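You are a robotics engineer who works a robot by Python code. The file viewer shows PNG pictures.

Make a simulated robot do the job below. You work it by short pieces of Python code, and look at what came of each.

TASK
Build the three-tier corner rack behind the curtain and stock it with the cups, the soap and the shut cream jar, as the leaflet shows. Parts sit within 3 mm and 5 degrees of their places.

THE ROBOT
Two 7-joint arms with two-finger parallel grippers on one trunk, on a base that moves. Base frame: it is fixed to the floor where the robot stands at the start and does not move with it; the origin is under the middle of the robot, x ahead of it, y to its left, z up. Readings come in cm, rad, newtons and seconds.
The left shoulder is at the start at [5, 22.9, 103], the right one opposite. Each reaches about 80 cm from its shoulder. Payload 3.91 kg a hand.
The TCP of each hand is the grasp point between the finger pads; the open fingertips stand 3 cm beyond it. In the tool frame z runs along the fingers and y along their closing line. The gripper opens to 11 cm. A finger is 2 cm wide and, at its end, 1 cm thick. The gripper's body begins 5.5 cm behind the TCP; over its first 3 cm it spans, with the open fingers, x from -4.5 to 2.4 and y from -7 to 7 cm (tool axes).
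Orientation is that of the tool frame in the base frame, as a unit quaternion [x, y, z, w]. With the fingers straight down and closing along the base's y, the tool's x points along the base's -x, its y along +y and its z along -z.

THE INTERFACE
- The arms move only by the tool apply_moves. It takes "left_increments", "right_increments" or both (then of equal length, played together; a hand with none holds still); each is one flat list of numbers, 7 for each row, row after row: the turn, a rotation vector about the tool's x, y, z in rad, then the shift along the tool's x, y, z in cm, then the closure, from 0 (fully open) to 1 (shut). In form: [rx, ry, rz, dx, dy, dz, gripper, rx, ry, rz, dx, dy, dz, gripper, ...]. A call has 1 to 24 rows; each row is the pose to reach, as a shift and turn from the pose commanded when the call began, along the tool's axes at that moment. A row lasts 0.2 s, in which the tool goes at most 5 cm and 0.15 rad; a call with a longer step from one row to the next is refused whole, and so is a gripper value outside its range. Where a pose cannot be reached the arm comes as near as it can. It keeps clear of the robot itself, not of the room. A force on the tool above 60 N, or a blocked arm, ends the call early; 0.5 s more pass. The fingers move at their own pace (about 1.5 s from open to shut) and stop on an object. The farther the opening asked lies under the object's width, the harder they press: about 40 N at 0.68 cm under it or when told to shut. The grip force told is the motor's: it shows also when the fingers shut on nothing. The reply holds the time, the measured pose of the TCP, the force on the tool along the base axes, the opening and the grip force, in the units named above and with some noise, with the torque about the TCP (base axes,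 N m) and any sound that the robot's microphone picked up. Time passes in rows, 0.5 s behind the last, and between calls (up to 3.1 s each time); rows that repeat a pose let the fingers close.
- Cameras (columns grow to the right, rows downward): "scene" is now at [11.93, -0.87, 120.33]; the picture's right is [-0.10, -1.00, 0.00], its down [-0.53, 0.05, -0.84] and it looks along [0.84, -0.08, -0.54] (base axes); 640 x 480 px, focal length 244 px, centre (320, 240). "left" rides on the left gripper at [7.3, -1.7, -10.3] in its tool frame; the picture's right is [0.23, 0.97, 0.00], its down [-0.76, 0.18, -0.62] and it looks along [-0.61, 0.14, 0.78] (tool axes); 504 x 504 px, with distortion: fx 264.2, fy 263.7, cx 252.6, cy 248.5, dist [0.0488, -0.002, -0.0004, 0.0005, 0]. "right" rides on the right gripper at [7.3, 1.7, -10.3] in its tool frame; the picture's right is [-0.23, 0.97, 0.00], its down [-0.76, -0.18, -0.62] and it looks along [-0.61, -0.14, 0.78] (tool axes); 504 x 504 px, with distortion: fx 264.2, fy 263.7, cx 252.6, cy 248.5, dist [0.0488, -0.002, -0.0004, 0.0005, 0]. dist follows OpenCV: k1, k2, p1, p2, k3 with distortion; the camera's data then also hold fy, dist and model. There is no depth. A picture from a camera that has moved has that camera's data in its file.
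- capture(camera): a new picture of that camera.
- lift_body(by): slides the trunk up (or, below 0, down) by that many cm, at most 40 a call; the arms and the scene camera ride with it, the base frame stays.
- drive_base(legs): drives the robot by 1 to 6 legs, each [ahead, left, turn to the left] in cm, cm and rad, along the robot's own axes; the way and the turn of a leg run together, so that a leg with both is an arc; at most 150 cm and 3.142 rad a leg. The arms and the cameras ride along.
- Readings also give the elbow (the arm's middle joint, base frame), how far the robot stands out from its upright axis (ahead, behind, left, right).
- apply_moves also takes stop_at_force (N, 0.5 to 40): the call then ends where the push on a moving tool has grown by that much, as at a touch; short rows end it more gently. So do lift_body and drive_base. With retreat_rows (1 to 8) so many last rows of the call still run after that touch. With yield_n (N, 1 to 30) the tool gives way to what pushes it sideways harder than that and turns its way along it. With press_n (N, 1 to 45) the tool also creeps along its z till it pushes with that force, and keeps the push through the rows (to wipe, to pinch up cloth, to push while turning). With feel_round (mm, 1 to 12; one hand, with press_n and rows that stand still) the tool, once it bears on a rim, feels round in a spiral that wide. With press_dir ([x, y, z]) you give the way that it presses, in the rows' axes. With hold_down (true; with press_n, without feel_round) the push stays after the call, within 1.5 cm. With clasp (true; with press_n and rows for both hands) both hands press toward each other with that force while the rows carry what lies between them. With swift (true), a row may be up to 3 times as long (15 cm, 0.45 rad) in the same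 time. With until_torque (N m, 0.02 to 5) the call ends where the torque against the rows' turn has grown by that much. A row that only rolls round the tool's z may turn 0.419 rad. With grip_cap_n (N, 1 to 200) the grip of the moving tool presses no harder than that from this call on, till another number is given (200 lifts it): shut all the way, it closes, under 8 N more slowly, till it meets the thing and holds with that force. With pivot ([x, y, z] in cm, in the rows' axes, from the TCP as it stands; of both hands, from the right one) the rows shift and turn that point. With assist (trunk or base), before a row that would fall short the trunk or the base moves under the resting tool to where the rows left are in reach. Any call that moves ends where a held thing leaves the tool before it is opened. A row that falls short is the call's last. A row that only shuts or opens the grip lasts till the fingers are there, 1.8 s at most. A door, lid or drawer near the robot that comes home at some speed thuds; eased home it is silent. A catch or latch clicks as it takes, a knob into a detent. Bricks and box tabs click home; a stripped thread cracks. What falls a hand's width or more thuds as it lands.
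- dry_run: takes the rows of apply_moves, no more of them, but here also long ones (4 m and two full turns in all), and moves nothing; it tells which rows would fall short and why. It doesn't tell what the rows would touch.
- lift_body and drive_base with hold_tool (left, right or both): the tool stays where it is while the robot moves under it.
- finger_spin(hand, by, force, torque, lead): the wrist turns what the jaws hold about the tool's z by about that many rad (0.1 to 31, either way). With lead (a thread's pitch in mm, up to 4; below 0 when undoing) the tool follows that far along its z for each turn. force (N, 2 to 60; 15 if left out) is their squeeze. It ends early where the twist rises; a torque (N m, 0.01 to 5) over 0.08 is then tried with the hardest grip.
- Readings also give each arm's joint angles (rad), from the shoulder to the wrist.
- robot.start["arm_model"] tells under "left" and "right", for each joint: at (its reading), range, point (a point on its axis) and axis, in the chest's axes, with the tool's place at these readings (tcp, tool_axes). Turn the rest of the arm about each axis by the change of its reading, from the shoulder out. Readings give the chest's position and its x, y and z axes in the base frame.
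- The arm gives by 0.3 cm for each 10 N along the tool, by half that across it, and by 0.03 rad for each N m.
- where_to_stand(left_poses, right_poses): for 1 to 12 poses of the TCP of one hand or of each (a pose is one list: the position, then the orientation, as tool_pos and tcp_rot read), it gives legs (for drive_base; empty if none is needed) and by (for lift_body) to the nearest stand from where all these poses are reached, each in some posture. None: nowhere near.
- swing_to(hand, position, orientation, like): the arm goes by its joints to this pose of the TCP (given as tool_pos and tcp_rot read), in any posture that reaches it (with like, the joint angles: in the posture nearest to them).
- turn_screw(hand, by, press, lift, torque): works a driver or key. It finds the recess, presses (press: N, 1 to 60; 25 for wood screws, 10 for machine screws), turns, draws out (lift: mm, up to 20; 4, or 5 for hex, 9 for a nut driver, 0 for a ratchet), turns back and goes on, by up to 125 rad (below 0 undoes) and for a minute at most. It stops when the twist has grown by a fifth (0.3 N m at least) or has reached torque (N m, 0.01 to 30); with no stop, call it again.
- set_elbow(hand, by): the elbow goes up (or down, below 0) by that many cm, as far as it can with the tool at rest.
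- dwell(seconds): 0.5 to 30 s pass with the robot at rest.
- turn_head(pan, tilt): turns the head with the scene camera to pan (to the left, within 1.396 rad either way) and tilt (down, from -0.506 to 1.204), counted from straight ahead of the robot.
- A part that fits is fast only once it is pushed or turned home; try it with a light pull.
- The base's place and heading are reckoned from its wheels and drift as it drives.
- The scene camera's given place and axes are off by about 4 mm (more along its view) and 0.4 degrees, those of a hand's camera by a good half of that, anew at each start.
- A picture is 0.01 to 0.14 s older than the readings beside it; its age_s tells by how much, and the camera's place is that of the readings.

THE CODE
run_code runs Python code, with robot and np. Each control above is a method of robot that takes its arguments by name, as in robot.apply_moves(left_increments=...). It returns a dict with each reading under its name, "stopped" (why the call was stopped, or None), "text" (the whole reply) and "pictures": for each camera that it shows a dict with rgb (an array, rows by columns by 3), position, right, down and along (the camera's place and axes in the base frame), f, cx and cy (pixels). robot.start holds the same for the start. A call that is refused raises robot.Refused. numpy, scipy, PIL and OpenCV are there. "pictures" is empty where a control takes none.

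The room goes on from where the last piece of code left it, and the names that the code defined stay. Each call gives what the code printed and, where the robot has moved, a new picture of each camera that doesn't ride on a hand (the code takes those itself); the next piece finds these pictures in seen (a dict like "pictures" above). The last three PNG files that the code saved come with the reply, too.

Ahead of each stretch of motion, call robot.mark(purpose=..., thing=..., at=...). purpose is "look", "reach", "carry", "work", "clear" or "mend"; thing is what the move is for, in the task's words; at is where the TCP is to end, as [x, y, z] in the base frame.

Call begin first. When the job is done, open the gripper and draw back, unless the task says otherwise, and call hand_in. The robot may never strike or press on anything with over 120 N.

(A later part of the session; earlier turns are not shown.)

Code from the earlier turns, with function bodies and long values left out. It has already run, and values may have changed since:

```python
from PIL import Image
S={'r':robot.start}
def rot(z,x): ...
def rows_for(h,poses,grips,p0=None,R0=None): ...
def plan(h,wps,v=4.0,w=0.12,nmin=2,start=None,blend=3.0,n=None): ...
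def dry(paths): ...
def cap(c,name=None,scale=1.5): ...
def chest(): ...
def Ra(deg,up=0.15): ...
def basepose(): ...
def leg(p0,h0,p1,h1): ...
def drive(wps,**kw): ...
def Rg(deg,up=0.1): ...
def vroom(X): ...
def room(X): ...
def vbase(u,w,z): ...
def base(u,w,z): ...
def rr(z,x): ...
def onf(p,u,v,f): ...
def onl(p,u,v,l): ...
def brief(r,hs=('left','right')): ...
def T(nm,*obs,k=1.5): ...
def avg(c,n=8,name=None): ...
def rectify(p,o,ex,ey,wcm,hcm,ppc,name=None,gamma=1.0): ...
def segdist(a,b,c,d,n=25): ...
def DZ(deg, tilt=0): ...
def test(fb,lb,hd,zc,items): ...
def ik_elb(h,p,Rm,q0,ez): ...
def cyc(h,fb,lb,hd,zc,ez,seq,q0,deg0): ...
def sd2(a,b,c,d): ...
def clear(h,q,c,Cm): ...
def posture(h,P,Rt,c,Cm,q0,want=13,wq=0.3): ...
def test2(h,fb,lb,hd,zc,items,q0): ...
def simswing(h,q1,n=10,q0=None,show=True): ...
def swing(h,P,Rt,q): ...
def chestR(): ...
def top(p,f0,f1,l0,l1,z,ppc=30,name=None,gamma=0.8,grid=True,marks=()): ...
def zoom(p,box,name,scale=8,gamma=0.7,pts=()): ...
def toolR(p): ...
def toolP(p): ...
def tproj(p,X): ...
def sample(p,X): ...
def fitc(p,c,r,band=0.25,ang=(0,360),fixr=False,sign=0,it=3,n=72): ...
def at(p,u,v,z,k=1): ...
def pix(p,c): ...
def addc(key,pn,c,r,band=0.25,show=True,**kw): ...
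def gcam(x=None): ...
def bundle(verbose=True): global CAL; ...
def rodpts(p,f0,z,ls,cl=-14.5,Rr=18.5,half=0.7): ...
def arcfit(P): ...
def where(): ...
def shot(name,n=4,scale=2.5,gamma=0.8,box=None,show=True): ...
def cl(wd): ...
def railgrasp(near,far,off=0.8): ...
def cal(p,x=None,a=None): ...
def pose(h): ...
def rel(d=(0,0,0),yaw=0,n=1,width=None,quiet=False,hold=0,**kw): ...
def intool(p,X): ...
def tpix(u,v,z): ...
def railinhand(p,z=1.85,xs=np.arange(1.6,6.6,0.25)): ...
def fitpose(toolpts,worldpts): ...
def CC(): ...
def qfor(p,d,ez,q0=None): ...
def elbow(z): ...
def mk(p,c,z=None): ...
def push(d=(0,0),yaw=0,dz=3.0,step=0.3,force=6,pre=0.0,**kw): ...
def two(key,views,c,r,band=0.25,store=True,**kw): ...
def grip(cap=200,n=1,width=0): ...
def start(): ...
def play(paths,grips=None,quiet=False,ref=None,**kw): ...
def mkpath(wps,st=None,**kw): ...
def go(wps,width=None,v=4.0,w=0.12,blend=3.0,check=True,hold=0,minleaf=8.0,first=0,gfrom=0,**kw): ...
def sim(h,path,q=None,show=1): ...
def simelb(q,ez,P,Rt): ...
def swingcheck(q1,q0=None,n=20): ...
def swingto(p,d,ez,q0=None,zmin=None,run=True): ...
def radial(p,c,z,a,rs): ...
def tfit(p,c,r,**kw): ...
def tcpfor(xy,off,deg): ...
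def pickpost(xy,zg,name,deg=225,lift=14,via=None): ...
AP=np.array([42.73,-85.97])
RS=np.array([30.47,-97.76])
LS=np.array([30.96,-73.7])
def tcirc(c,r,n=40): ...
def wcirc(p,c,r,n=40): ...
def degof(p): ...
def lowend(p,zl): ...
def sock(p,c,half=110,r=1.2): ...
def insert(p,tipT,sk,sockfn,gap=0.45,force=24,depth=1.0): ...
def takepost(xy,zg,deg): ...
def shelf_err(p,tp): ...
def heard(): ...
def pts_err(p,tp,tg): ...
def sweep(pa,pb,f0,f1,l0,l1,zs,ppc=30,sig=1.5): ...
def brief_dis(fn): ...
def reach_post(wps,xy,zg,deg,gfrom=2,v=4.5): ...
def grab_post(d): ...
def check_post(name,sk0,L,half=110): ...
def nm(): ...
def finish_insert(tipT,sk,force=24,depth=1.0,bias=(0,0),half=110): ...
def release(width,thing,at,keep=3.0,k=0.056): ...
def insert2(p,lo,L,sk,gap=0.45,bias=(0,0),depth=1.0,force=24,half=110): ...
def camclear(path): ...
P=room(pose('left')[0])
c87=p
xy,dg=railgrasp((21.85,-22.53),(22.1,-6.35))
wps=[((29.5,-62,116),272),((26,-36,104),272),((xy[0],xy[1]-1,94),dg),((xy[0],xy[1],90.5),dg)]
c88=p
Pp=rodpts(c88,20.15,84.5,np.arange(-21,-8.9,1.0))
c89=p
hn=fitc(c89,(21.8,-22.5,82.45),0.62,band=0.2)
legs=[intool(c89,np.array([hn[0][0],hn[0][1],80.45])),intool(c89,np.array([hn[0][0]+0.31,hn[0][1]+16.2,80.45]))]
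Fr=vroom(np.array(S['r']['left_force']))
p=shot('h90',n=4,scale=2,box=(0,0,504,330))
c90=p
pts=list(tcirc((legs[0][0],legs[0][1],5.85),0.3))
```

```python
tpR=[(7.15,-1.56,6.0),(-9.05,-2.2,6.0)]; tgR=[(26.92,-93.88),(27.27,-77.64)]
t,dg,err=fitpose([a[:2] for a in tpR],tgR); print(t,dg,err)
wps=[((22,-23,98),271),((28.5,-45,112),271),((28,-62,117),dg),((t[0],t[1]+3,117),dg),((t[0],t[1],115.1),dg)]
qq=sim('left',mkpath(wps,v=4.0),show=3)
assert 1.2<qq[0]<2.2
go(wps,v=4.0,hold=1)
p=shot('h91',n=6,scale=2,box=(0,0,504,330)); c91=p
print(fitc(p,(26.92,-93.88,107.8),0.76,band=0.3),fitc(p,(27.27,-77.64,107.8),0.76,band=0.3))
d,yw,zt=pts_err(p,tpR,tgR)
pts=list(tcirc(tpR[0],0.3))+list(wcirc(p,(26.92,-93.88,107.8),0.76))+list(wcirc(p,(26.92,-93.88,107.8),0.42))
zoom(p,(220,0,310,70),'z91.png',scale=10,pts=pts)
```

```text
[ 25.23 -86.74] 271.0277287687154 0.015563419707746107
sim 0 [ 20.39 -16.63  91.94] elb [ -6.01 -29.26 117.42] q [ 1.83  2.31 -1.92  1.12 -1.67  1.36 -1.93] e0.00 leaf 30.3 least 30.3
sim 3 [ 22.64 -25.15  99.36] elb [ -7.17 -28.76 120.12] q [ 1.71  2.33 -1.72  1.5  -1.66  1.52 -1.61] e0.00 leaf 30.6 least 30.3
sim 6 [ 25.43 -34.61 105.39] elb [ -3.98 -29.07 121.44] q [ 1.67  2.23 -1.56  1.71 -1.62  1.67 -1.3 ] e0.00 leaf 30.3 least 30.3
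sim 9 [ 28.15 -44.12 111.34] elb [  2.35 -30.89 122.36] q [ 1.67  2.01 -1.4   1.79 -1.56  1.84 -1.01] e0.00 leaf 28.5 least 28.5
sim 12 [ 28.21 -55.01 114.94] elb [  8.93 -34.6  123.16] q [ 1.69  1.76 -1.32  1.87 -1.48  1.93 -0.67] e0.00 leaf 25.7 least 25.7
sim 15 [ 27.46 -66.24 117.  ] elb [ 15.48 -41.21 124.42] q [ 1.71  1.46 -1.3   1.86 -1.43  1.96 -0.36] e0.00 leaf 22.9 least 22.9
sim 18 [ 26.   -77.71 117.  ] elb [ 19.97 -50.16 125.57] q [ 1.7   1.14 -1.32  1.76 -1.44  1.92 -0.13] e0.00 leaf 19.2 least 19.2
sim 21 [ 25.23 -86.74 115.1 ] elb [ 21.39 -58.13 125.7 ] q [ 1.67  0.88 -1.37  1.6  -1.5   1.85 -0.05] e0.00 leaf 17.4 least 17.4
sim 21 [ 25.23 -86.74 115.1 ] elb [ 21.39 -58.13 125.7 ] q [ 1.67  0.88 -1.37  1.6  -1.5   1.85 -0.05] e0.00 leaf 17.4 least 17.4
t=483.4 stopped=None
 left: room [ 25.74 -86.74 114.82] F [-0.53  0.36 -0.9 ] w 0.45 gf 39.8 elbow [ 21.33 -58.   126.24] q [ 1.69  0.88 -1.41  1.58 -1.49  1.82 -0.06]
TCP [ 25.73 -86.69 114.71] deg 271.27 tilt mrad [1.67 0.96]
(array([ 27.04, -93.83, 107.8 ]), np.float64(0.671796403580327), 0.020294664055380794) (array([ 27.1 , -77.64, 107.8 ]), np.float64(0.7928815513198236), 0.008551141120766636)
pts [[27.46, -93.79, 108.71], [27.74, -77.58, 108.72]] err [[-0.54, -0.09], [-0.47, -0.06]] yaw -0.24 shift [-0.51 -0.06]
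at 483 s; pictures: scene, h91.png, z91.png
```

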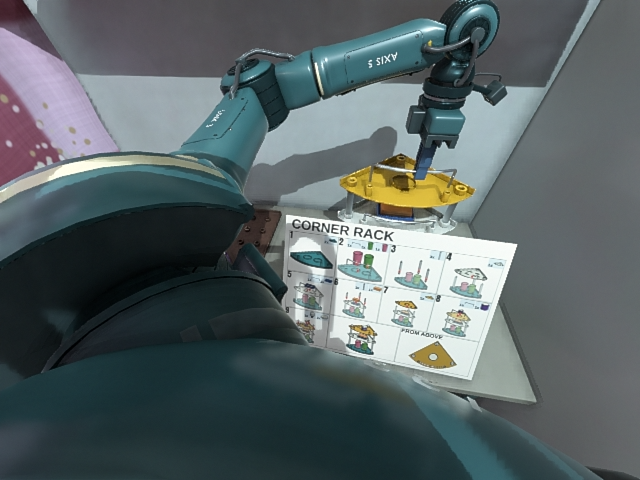

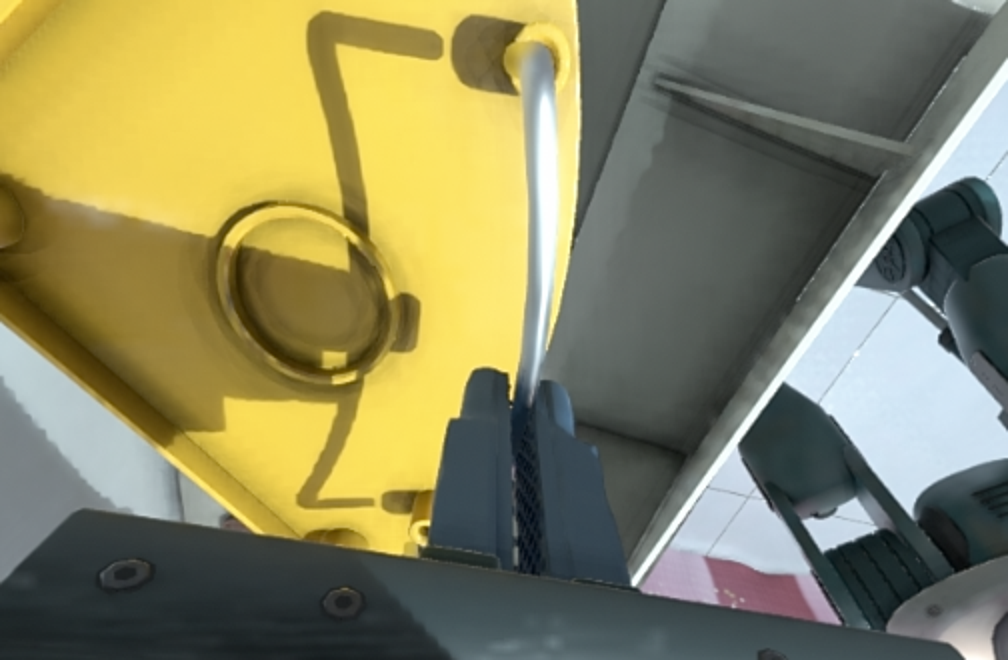

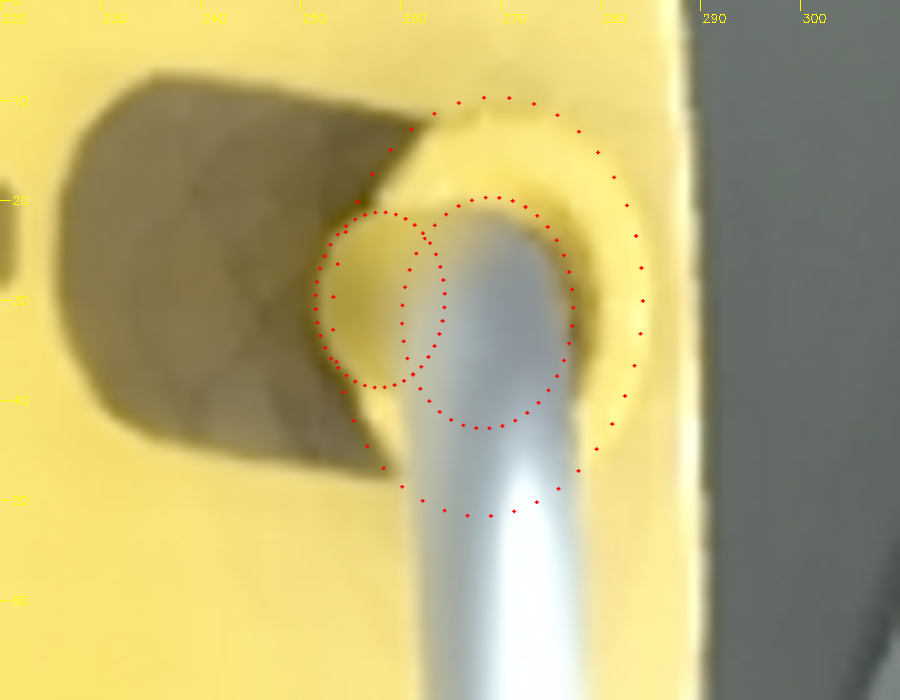

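```python
tgR=[(26.88,-93.86),(27.21,-77.63)]
d,yw,zt=pts_err(p,tpR,tgR)
rel((d[0]*0.85,d[1]*0.5,98.3+9.9-zt),yw*0.8,n=2,hold=1)
p=shot('h92',n=6,show=False)
d,yw,zt=pts_err(p,tpR,tgR)
pts=list(tcirc(tpR[0],0.3))+list(wcirc(p,(*tgR[0],107.8),0.76))+list(wcirc(p,(*tgR[0],107.8),0.45))
zoom(p,(220,0,310,70),'z92.png',scale=10,pts=pts)
```

```text
pts [[27.46, -93.79, 108.71], [27.74, -77.58, 108.72]] err [[-0.58, -0.07], [-0.53, -0.05]] yaw -0.17 shift [-0.56 -0.05]
t=484.1 stopped=None
 left: room [ 25.25 -86.75 114.47] F [ 0.84 -0.68 -0.3 ] w 0.45 gf 40.1 elbow [ 21.51 -57.71 125.87] q [ 1.69  0.89 -1.41  1.61 -1.49  1.81 -0.04]
TCP [ 25.22 -86.79 114.37] deg 271.22 tilt mrad [2.96 0.2 ]
pts [[26.95, -93.91, 108.38], [27.24, -77.7, 108.38]] err [[-0.07, 0.05], [-0.03, 0.07]] yaw -0.13 shift [-0.05  0.06]
at 484 s; pictures: scene, z92.png
```

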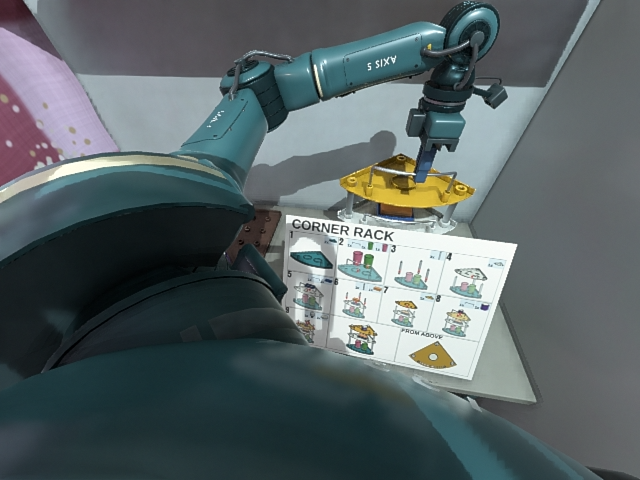

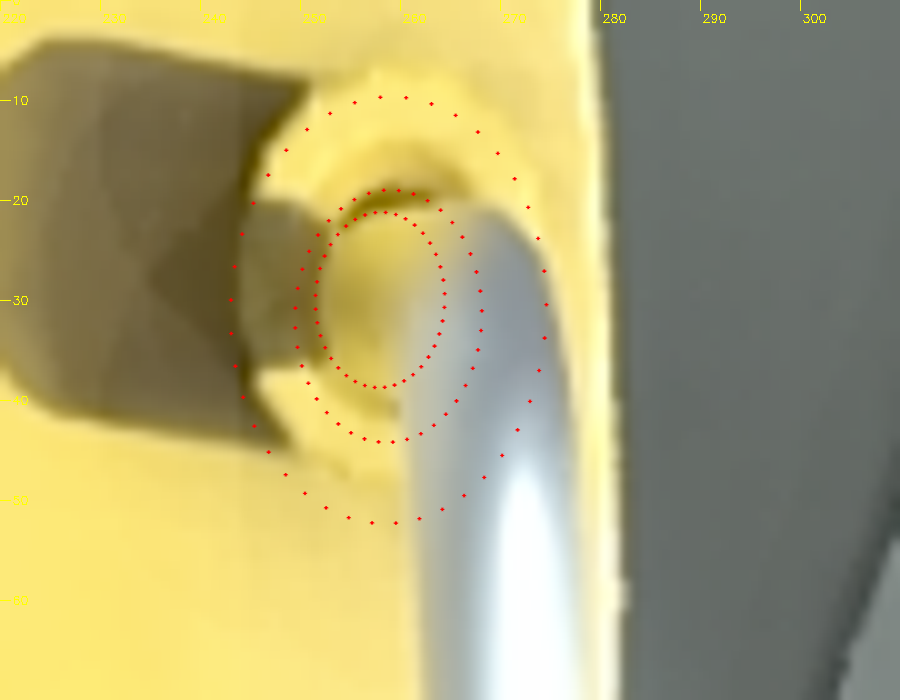

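```python
push((-0.03,-0.04),-0.08,dz=3.1,step=0.25,force=5,pre=0.0); heard()
p=shot('h93',n=4,scale=2,box=(0,0,504,330)); c93=p
d,yw,zt=pts_err(p,tpR,tgR)
```

```text
t=486.0 stopped=stopped in row 7 (left hand): the force on the tool changed by as much as was asked; the commanded pose now lies on the row's line, as far along as the tool got
 left: room [ 25.31 -86.88 113.58] F [-1.12  1.22 -0.3 ] w 0.45 gf 40.5 elbow [ 21.56 -57.93 125.68] q [ 1.67  0.88 -1.42  1.61 -1.5   1.8  -0.04]
TCP [ 25.35 -86.87 113.61] deg 271.26 tilt mrad [3.25 2.47]
torque [0.09 0.05 0.02]
HEARD: []
pts [[27.09, -93.96, 107.6], [27.37, -77.75, 107.64]] err [[-0.21, 0.1], [-0.16, 0.12]] yaw -0.16 shift [-0.19  0.12]
at 486 s; pictures: scene, h93.png
```

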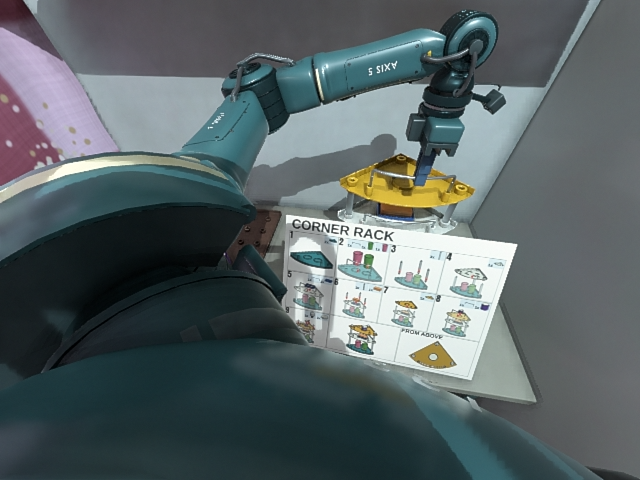

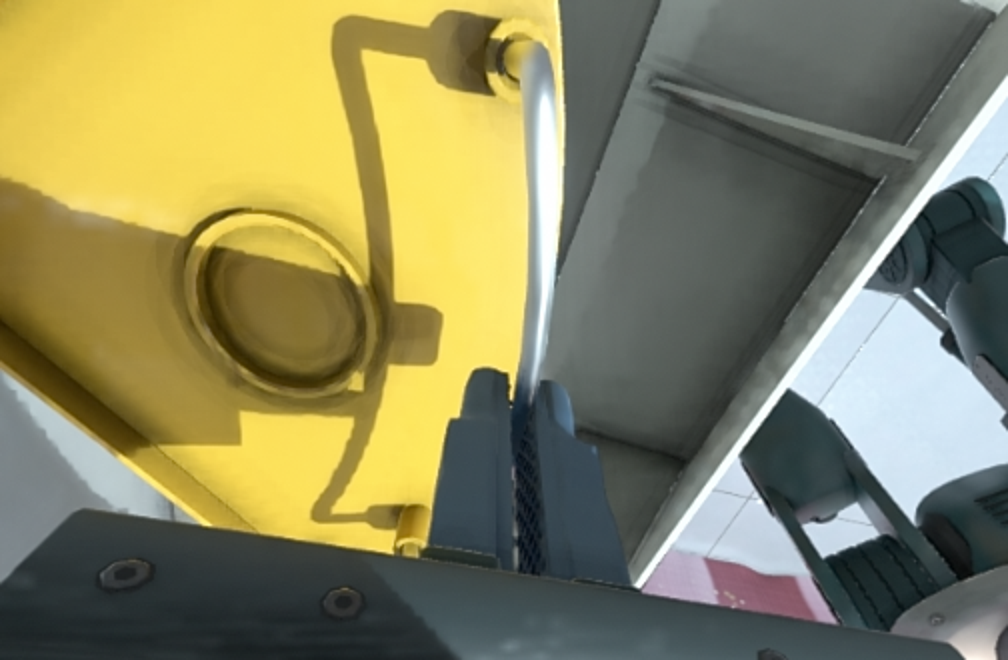

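```python
pts=list(tcirc(tpR[0],0.3))+list(tcirc(tpR[1],0.3))
zoom(p,(220,0,310,70),'z93.png',scale=10,pts=pts)
zoom(p,(180,240,230,290),'z93b.png',scale=14,pts=pts)
print(fitc(p,(26.92,-93.88,107.8),0.76,band=0.3,ang=(-90,90)), fitc(p,(32.7,-85.93,106.45),2.66,band=0.15))
```

```text
(array([ 27.17, -93.79, 107.8 ]), np.float64(0.5529947092262442), 0.013053866075128824) (array([ 32.72, -86.04, 106.45]), np.float64(2.6384491103345233), 0.012659473180499717)
at 486 s; pictures: z93.png, z93b.png
```

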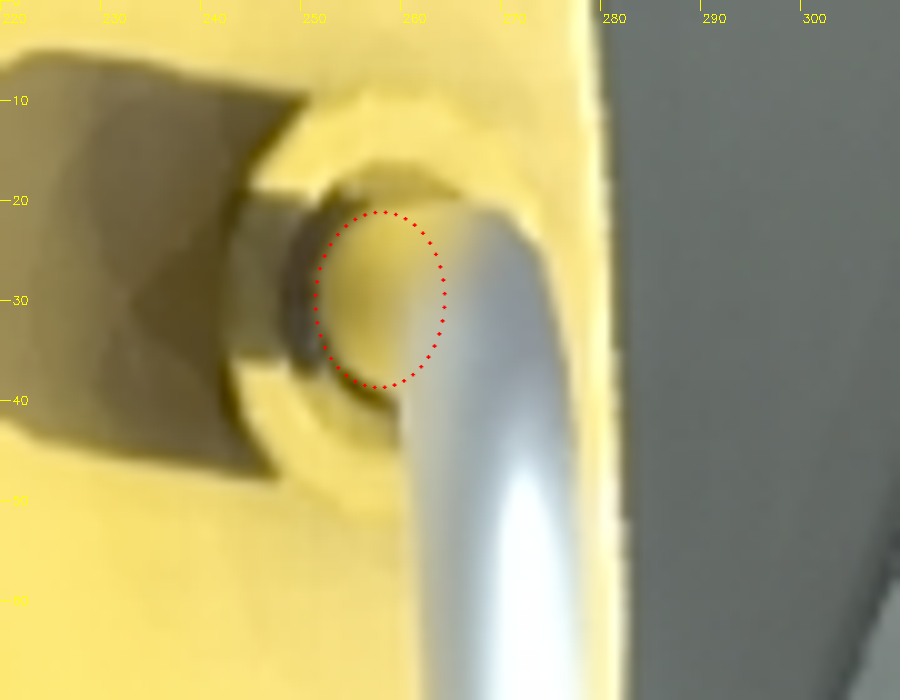

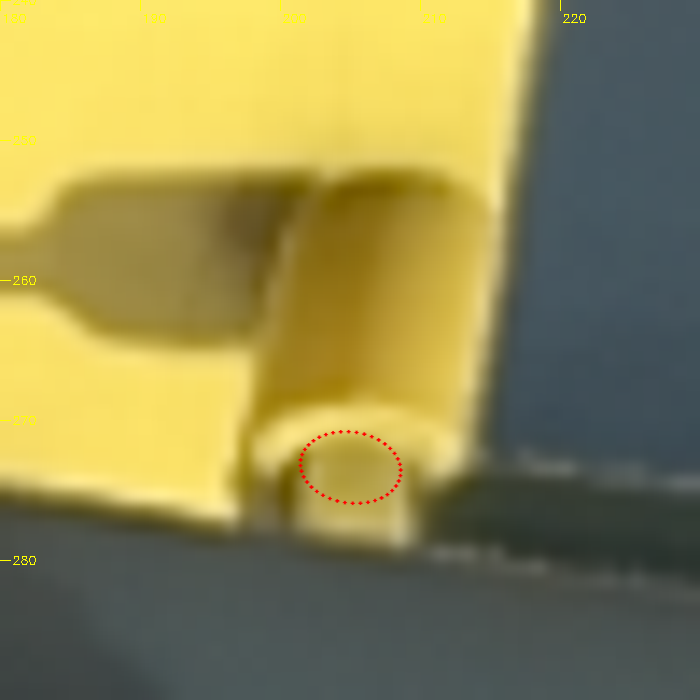

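```python
push((-0.08,0.06),0,dz=2.5,step=0.25,force=7,pre=0.0); heard()
p=shot('h94',n=4,scale=2,box=(0,0,504,330)); c94=p
d,yw,zt=pts_err(p,tpR,tgR)
```

```text
t=488.6 stopped=None
 left: room [ 24.99 -86.82 111.53] F [-2.65  2.41  4.3 ] w 0.45 gf 39.9 elbow [ 21.7  -57.39 124.54] q [ 1.63  0.9  -1.43  1.64 -1.52  1.76 -0.04]
TCP [ 25.05 -86.77 111.49] deg 271.18 tilt mrad [ 3.33 -0.46]
torque [-0.04  0.03 -0.02]
HEARD: []
pts [[26.77, -93.89, 105.5], [27.08, -77.68, 105.49]] err [[0.11, 0.03], [0.13, 0.05]] yaw -0.08 shift [0.12 0.04]
at 489 s; pictures: scene, h94.png
```

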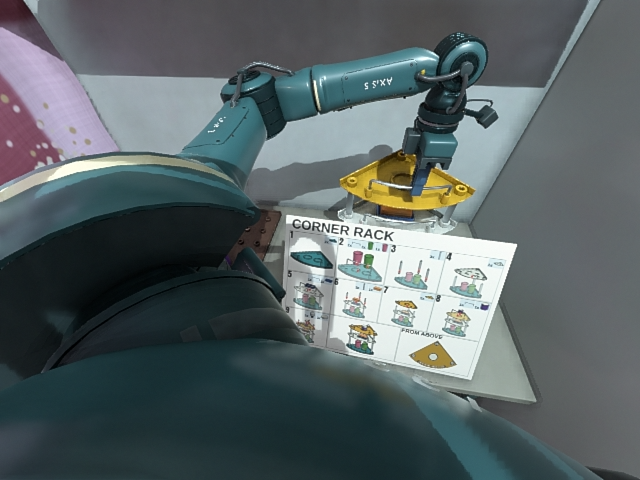

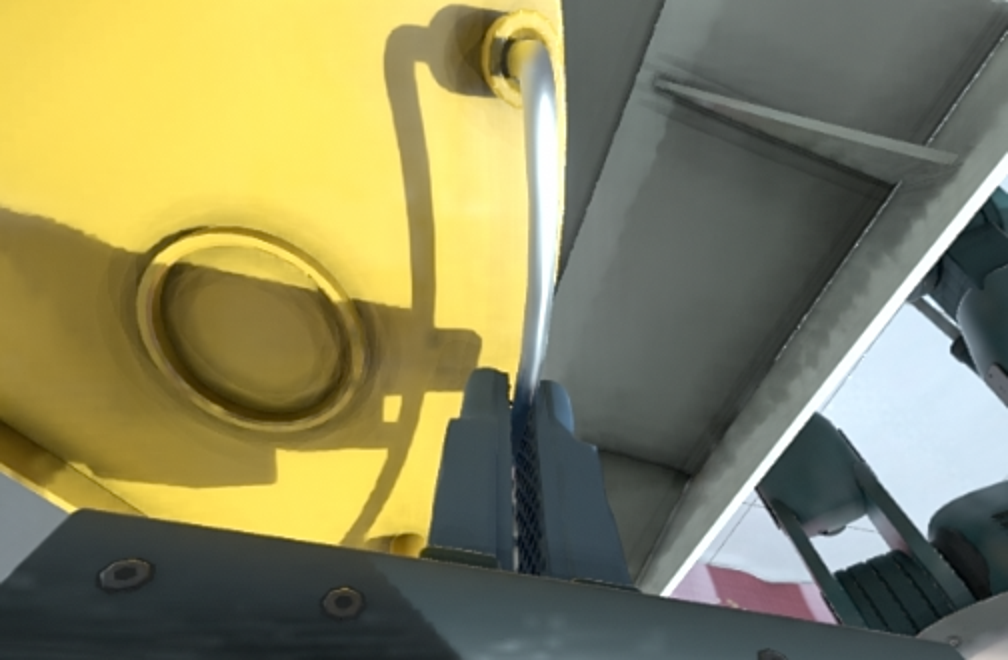

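```python
robot.mark(purpose='clear',thing='third rail',at=list(base(25.2,-86.7,117)))
rel((0,0,0.35),0,n=1,quiet=True)
grip(200,width=3.2); S['cmd']=None
p=shot('h95',n=4,scale=2,box=(0,0,504,330)); c95=p
for q_ in (c91,c93,c94,c95): print(fitc(q_,(32.7,-85.95,106.45),2.65,band=0.2))
sc=robot.capture(camera='scene')['pictures']['scene']
Image.fromarray(sc['rgb'][130:240,320:500]).resize((1080,660),Image.BICUBIC).save('sc.png')
```

```text
TCP [ 25.22 -86.8  111.72] deg 271.20 tilt mrad [ 2.74 -1.04]
t=490.0 stopped=None
 left: room [ 25.28 -86.7  111.58] F [0.04 0.54 0.  ] w 3.25 gf 0.1 elbow [ 21.36 -57.7  124.8 ] q [ 1.63  0.9  -1.42  1.63 -1.52  1.76 -0.04]
(array([ 32.55, -85.99, 106.45]), np.float64(2.6501405606677), 0.012729860571881857)
(array([ 32.72, -86.04, 106.45]), np.float64(2.638607391115029), 0.012840043376669802)
(array([ 32.69, -85.95, 106.45]), np.float64(2.8110006187644547), 0.010758445612586775)
(array([ 32.67, -85.98, 106.45]), np.float64(2.6402738296210773), 0.012134412580240214)
at 490 s; pictures: scene, h95.png, sc.png
```

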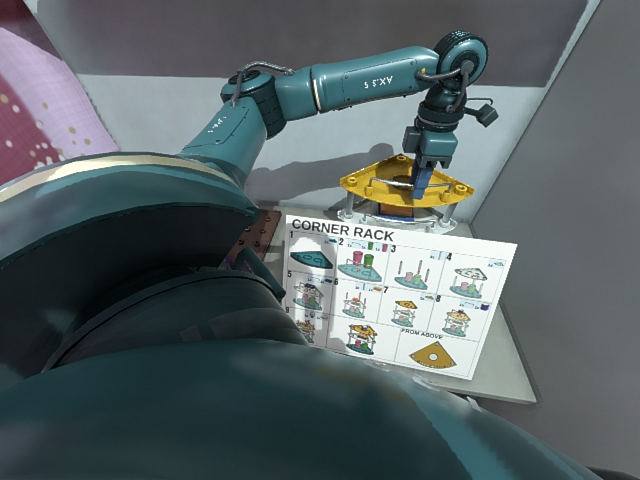

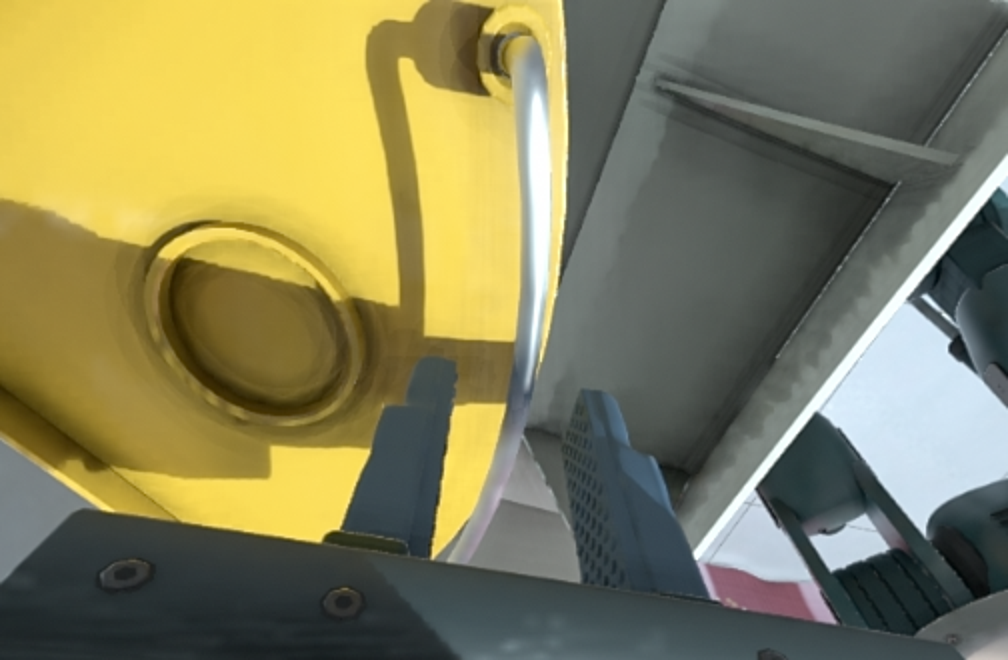

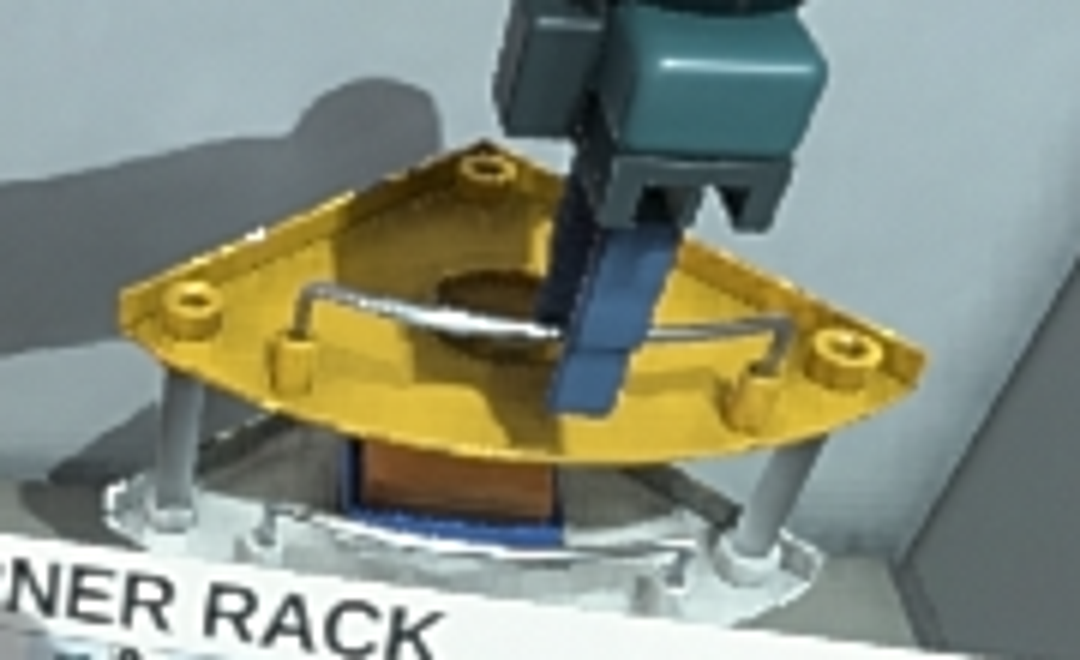

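```python
P=room(pose('left')[0])
wps=[((P[0],P[1],116.5),271),((28.5,-66,117),270),((28,-48,108),269),((22.4,-38,96),269),((22.13,-37.57,91),269)]
path=mkpath(wps,v=4.5); print('cam',camclear(path)); qq=sim('left',path,show=3)
robot.mark(purpose='reach',thing='cream jar',at=list(base(22.13,-37.57,85.0)))
go(wps,v=4.5,width=6.6,gfrom=2,hold=1)
p=shot('h96',n=4,scale=2,box=(0,0,504,330)); c96=p
for c,r_ in [((22.13,-37.57,85.2),2.0),((22.13,-37.57,85.2),2.17),((22.13,-37.57,80.5),2.5),((14.58,-36.27,81.7),2.63)]:
    print(c,r_,fitc(p,c,r_,band=0.15,ang=(200,340) if c[2]<81 else (0,360)))
zoom(p,(190,90,330,250),'z96.png',scale=6,pts=list(wcirc(p,(22.13,-37.57,85.2),2.17))+list(wcirc(p,(22.13,-37.57,80.5),2.5))+list(wcirc(p,(22.13,-37.57,84.0),2.5)))
```

```text
cam 15.0315029116642
sim 0 [ 25.23 -86.73 113.65] elb [ 21.44 -57.76 125.58] q [ 1.67  0.89 -1.41  1.62 -1.5   1.8  -0.04] e0.00 leaf 17.4 least 17.4
sim 3 [ 26.76 -77.01 116.73] elb [ 19.78 -49.5  125.8 ] q [ 1.72  1.16 -1.36  1.75 -1.44  1.9  -0.17] e0.00 leaf 19.6 least 17.4
sim 6 [ 28.43 -64.63 116.23] elb [ 14.73 -40.19 124.31] q [ 1.73  1.5  -1.35  1.84 -1.45  1.93 -0.44] e0.00 leaf 23.3 least 17.4
sim 9 [ 28.15 -53.26 110.63] elb [  6.83 -33.19 122.78] q [ 1.68  1.85 -1.44  1.9  -1.52  1.8  -0.76] e0.00 leaf 23.9 least 17.4
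sim 12 [ 25.7  -43.9  103.08] elb [ -0.86 -29.81 121.98] q [ 1.65  2.12 -1.64  1.91 -1.61  1.58 -1.03] e0.00 leaf 23.2 least 17.4
sim 15 [ 22.24 -37.75  93.11] elb [ -5.21 -28.97 120.67] q [ 1.67  2.27 -1.96  1.84 -1.72  1.29 -1.21] e0.00 leaf 23.5 least 17.4
sim 16 [ 22.13 -37.57  91.  ] elb [ -4.84 -29.06 120.22] q [ 1.69  2.25 -2.03  1.81 -1.74  1.23 -1.21] e0.00 leaf 23.3 least 17.4
sim 16 [ 22.13 -37.57  91.  ] elb [ -4.84 -29.06 120.22] q [ 1.69  2.25 -2.03  1.81 -1.74  1.23 -1.21] e0.00 leaf 23.3 least 17.4
t=493.8 stopped=None
 left: room [ 21.84 -37.62  91.24] F [0.61 0.4  0.9 ] w 6.61 gf 0.0 elbow [ -5.02 -29.12 120.45] q [ 1.67  2.26 -2.02  1.83 -1.74  1.23 -1.2 ]
TCP [ 21.92 -37.61  91.22] deg 269.08 tilt mrad [3.13 0.29]
(22.13, -37.57, 85.2) 2.0 (array([ 22.1 , -37.69,  85.2 ]), np.float64(2.1575874465158638), 0.005443387686574019)
(22.13, -37.57, 85.2) 2.17 (array([ 22.09, -37.69,  85.2 ]), np.float64(2.1573592095188836), 0.005809365599772827)
(22.13, -37.57, 80.5) 2.5 (array([ 22.09, -37.66,  80.5 ]), np.float64(2.5256302035479488), 0.02230132553288429)
(14.58, -36.27, 81.7) 2.63 (array([ 14.53, -36.39,  81.7 ]), np.float64(2.5291873806238385), 0.009376955370978709)
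at 494 s; pictures: scene, h96.png, z96.png
```

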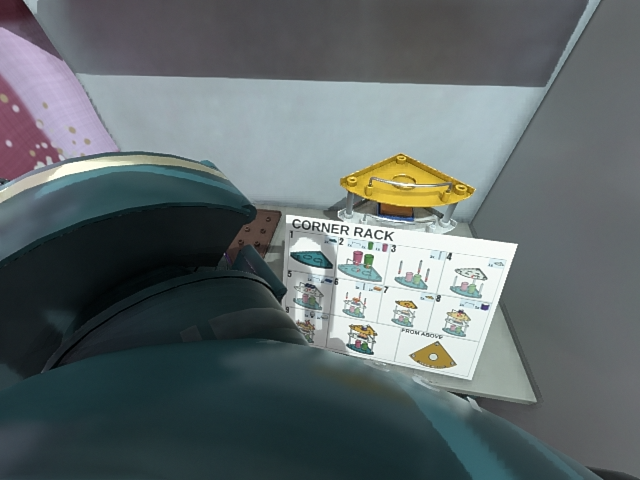

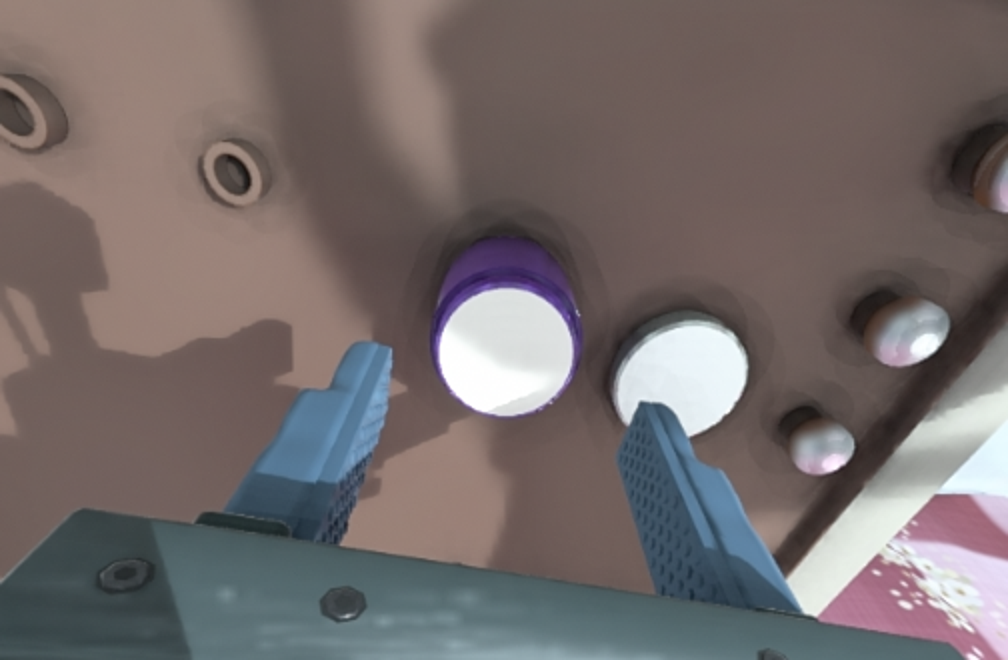

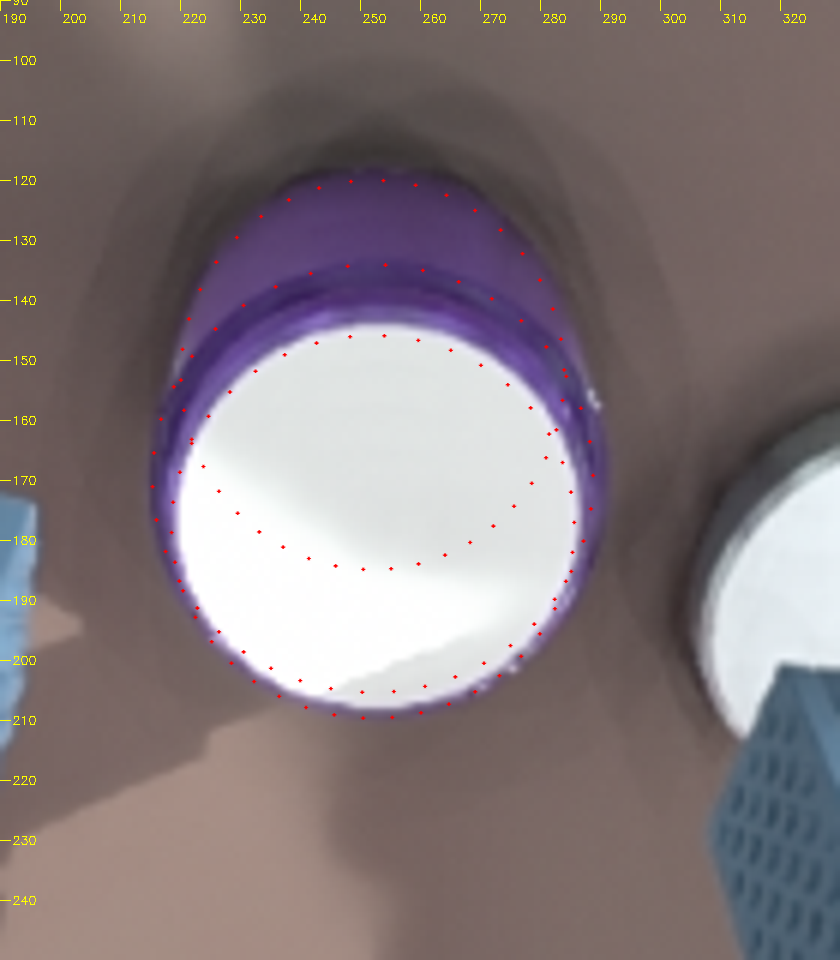

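```python
rel((0.12,-0.04,85.0-91.22),0,n=4,hold=1)
grip(18); where()
p=shot('h97',n=4,scale=2,box=(0,0,504,330)); c97=p
jt=fitc(p,(22.09,-37.68,85.2),2.16,band=0.3); print(jt)
print(two('jar',['h96','h97'],(22.09,-37.68,85.2),2.16,band=0.3,store=False))
jb=fitc(p,(22.09,-37.68,80.5),2.52,band=0.25,ang=(215,325),fixr=True); print(jb)
print(intool(p,jt[0]),intool(p,jb[0]))
```

```text
t=495.3 stopped=None
 left: room [ 22.22 -37.61  84.93] F [-0.08  0.92 -0.8 ] w 6.61 gf 0.0 elbow [ -2.63 -29.66 119.04] q [ 1.75  2.18 -2.26  1.71 -1.77  1.05 -1.2 ]
TCP [ 22.19 -37.57  84.92] deg 269.16 tilt mrad [3.99 0.75]
t=496.7 stopped=None
 left: room [ 22.22 -37.6   84.93] F [ 0.23  0.91 -0.9 ] w 4.99 gf 15.8 elbow [ -2.63 -29.66 119.04] q [ 1.75  2.18 -2.26  1.71 -1.77  1.05 -1.19]
TCP [ 22.19 -37.57  84.91] deg 269.17 tilt mrad [3.93 0.81]
(array([ 22.2 , -37.68,  85.2 ]), np.float64(2.133800288051225), 0.005619849199388816)
jar [ 22.14 -37.65  85.14] [(2.17, 0.006), (2.15, 0.005)] [0.05, 0.05]
(array([ 22.14, -37.65,  85.14]), np.float64(2.16))
(array([ 22.2 , -37.62,  80.5 ]), 2.52, 0.015870064908755283)
[ 0.11 -0.02 -0.29] [0.05 0.   4.41]
at 497 s; pictures: scene, h97.png
```

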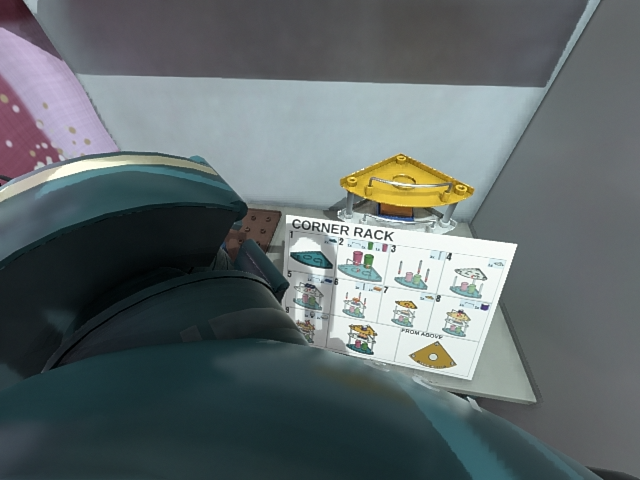

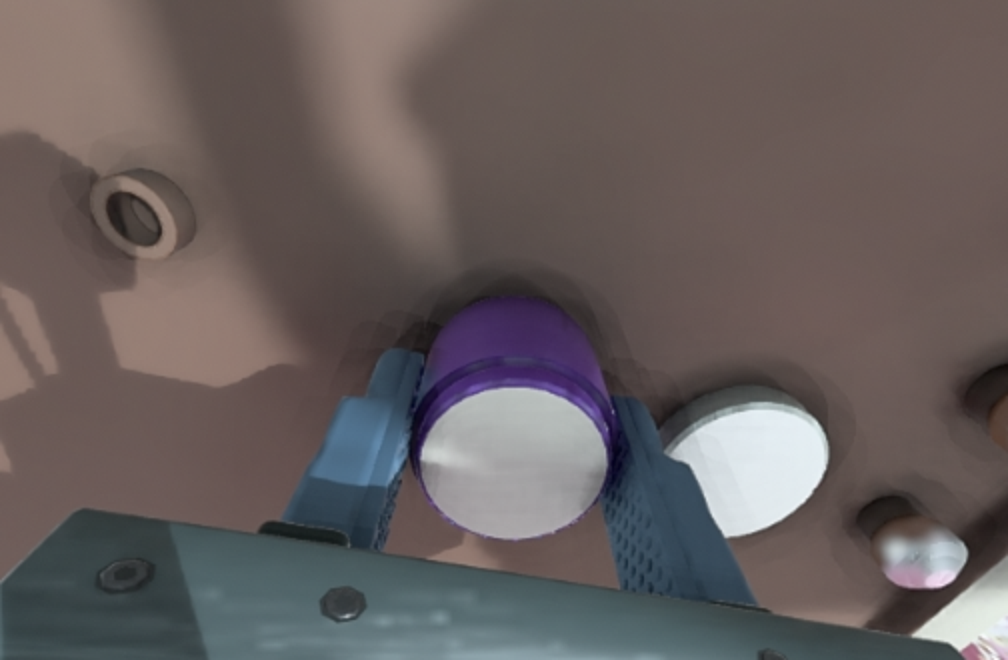

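```python
robot.mark(purpose='carry',thing='cream jar',at=list(base(32.69,-85.89,110.25)))
S['cmd']=None
wps=[((22.2,-37.6,90),269),((24.5,-40,100),269),((31,-52,112),269),((32.7,-66,115.5),269),((32.69,-85.89,115),269),((32.69,-85.89,112.3),269)]
path=mkpath(wps,v=3.8); print('cam',camclear(path)); qq=sim('left',path,show=3)
assert 1.2<qq[0]<2.2
go(wps,v=3.8,hold=1)
def ringfit(p):
    c=np.array([32.69,-85.97,106.45])
    for b in (0.25,0.12):
        c,r_,e=fitc(p,c,2.94,band=b,ang=(205,335),fixr=True)
    return c,e
p=shot('h98',n=6,scale=2,box=(0,0,504,330)); c98=p
rc,e=ringfit(p); jb=room(p['P']+p['R'].apply([0.08,0,4.45])); print(rc,e,jb)
zoom(p,(190,100,330,240),'z98.png',scale=6,pts=list(wcirc(p,rc,2.94))+list(wcirc(p,rc,2.65))+list(tcirc((0.08,0,4.45),2.52)))
```

```text
cam 15.88859326152646
sim 0 [ 22.19 -37.58  86.78] elb [ -3.32 -29.41 119.54] q [ 1.72  2.2  -2.19  1.74 -1.76  1.1  -1.2 ] e0.00 leaf 23.3 least 23.3
sim 3 [ 23.94 -39.42  97.57] elb [ -3.89 -29.13 121.41] q [ 1.65  2.22 -1.81  1.86 -1.67  1.41 -1.17] e0.00 leaf 23.5 least 23.1
sim 6 [ 27.59 -45.71 105.71] elb [  1.68 -30.67 122.11] q [ 1.66  2.04 -1.57  1.86 -1.59  1.66 -1.  ] e0.00 leaf 24.3 least 23.1
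sim 9 [ 31.16 -53.65 112.34] elb [  9.23 -34.84 122.99] q [ 1.71  1.76 -1.43  1.76 -1.54  1.85 -0.81] e0.00 leaf 25.1 least 23.1
sim 12 [ 32.49 -64.4  115.06] elb [ 15.64 -41.41 124.46] q [ 1.73  1.46 -1.41  1.68 -1.51  1.89 -0.58] e0.00 leaf 22.8 least 22.8
sim 15 [ 32.7  -75.53 115.26] elb [ 19.85 -49.73 125.68] q [ 1.72  1.15 -1.42  1.55 -1.51  1.86 -0.41] e0.00 leaf 19.5 least 19.5
sim 18 [ 32.69 -85.84 114.12] elb [ 21.42 -58.84 126.19] q [ 1.69  0.85 -1.45  1.32 -1.54  1.8  -0.34] e0.00 leaf 17.8 least 17.8
sim 19 [ 32.69 -85.89 112.3 ] elb [ 21.48 -58.61 125.47] q [ 1.66  0.86 -1.46  1.34 -1.55  1.77 -0.34] e0.00 leaf 17.2 least 17.2
sim 19 [ 32.69 -85.89 112.3 ] elb [ 21.48 -58.61 125.47] q [ 1.66  0.86 -1.46  1.34 -1.55  1.77 -0.34] e0.00 leaf 17.2 least 17.2
t=501.2 stopped=None
 left: room [ 32.61 -86.05 112.27] F [-0.33  1.05 -0.8 ] w 4.99 gf 15.7 elbow [ 21.57 -58.56 124.96] q [ 1.64  0.86 -1.42  1.33 -1.57  1.78 -0.34]
TCP [ 32.68 -86.08 112.24] deg 268.69 tilt mrad [-4.94  0.76]
[ 32.79 -86.05 106.45] 0.0041011386590222 [ 32.65 -86.15 107.79]
at 501 s; pictures: scene, h98.png, z98.png
```

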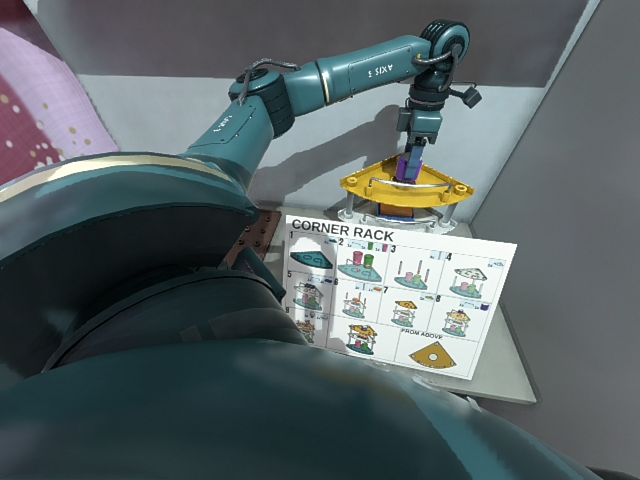

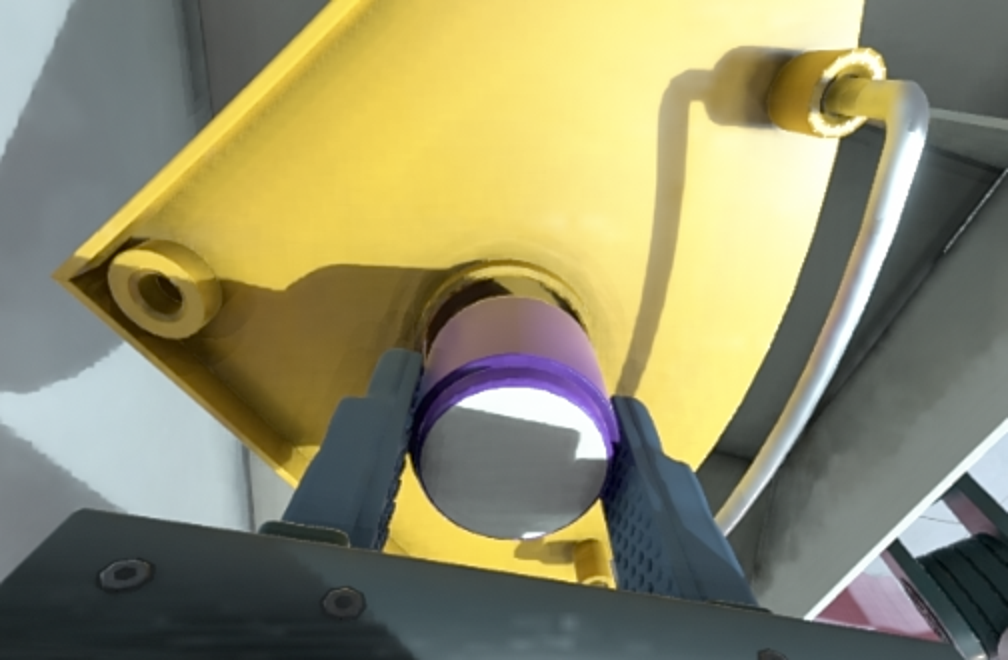

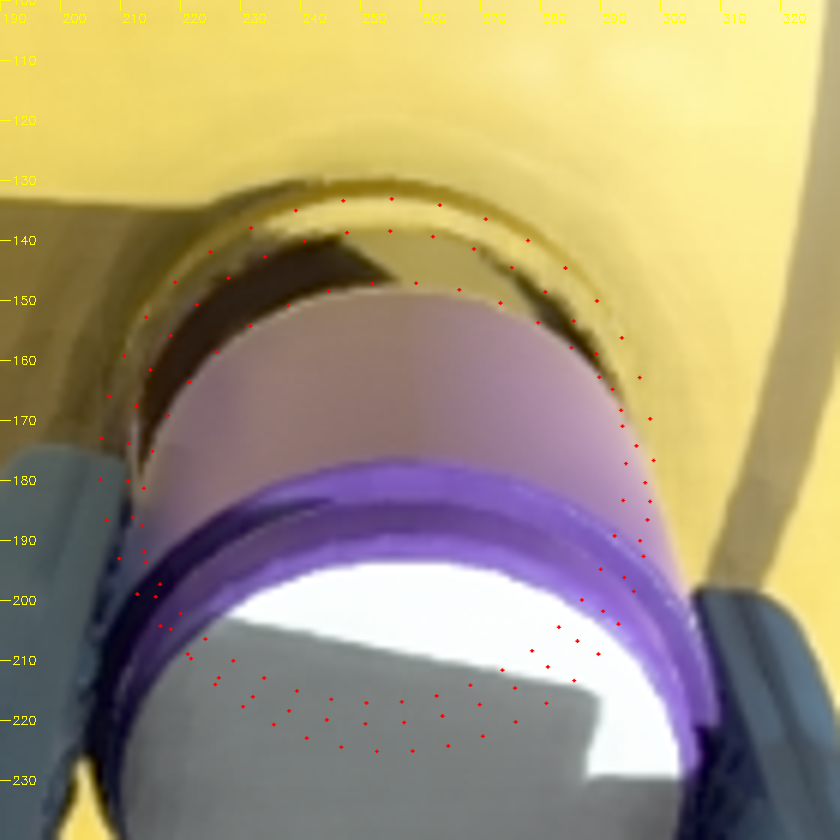

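```python
rel((0.11,0.04,-0.95),0,n=1,hold=1,quiet=True)
p=shot('h99',n=6,show=False)
rc,e=ringfit(p); jb=room(p['P']+p['R'].apply([0.05,0,4.45])); print(rc,e,jb)
d=rc-jb
assert np.linalg.norm(d[:2])<0.4
push((d[0]*0.7,d[1]*0.7),0,dz=1.6,step=0.2,force=4,pre=0.05); heard()
p=shot('h100',n=4,show=False); c100=p
rc2,e=ringfit(p); jb=room(p['P']+p['R'].apply([0.05,0,4.45])); print(rc2,e,jb)
zoom(p,(190,100,330,240),'z100.png',scale=6)
```

```text
TCP [ 32.79 -86.06 111.31] deg 268.57 tilt mrad [-4.31 -0.29]
[ 32.87 -85.84 106.45] 0.010601842572250626 [ 32.77 -86.11 106.86]
t=504.0 stopped=stopped in row 8 (left hand): the force on the tool changed by as much as was asked; the commanded pose now lies on the row's line, as far along as the tool got
 left: room [ 32.86 -85.74 110.36] F [-0.5   0.58 -0.2 ] w 4.99 gf 15.0 elbow [ 21.53 -58.44 124.34] q [ 1.6   0.87 -1.42  1.34 -1.59  1.74 -0.35]
TCP [ 32.86 -85.75 110.29] deg 268.60 tilt mrad [-4.16  2.62]
torque [-0.04  0.02 -0.02]
HEARD: []
[ 32.74 -85.87 106.45] 0.0035738853969552314 [ 32.84 -85.79 105.84]
at 504 s; pictures: scene, z100.png
```

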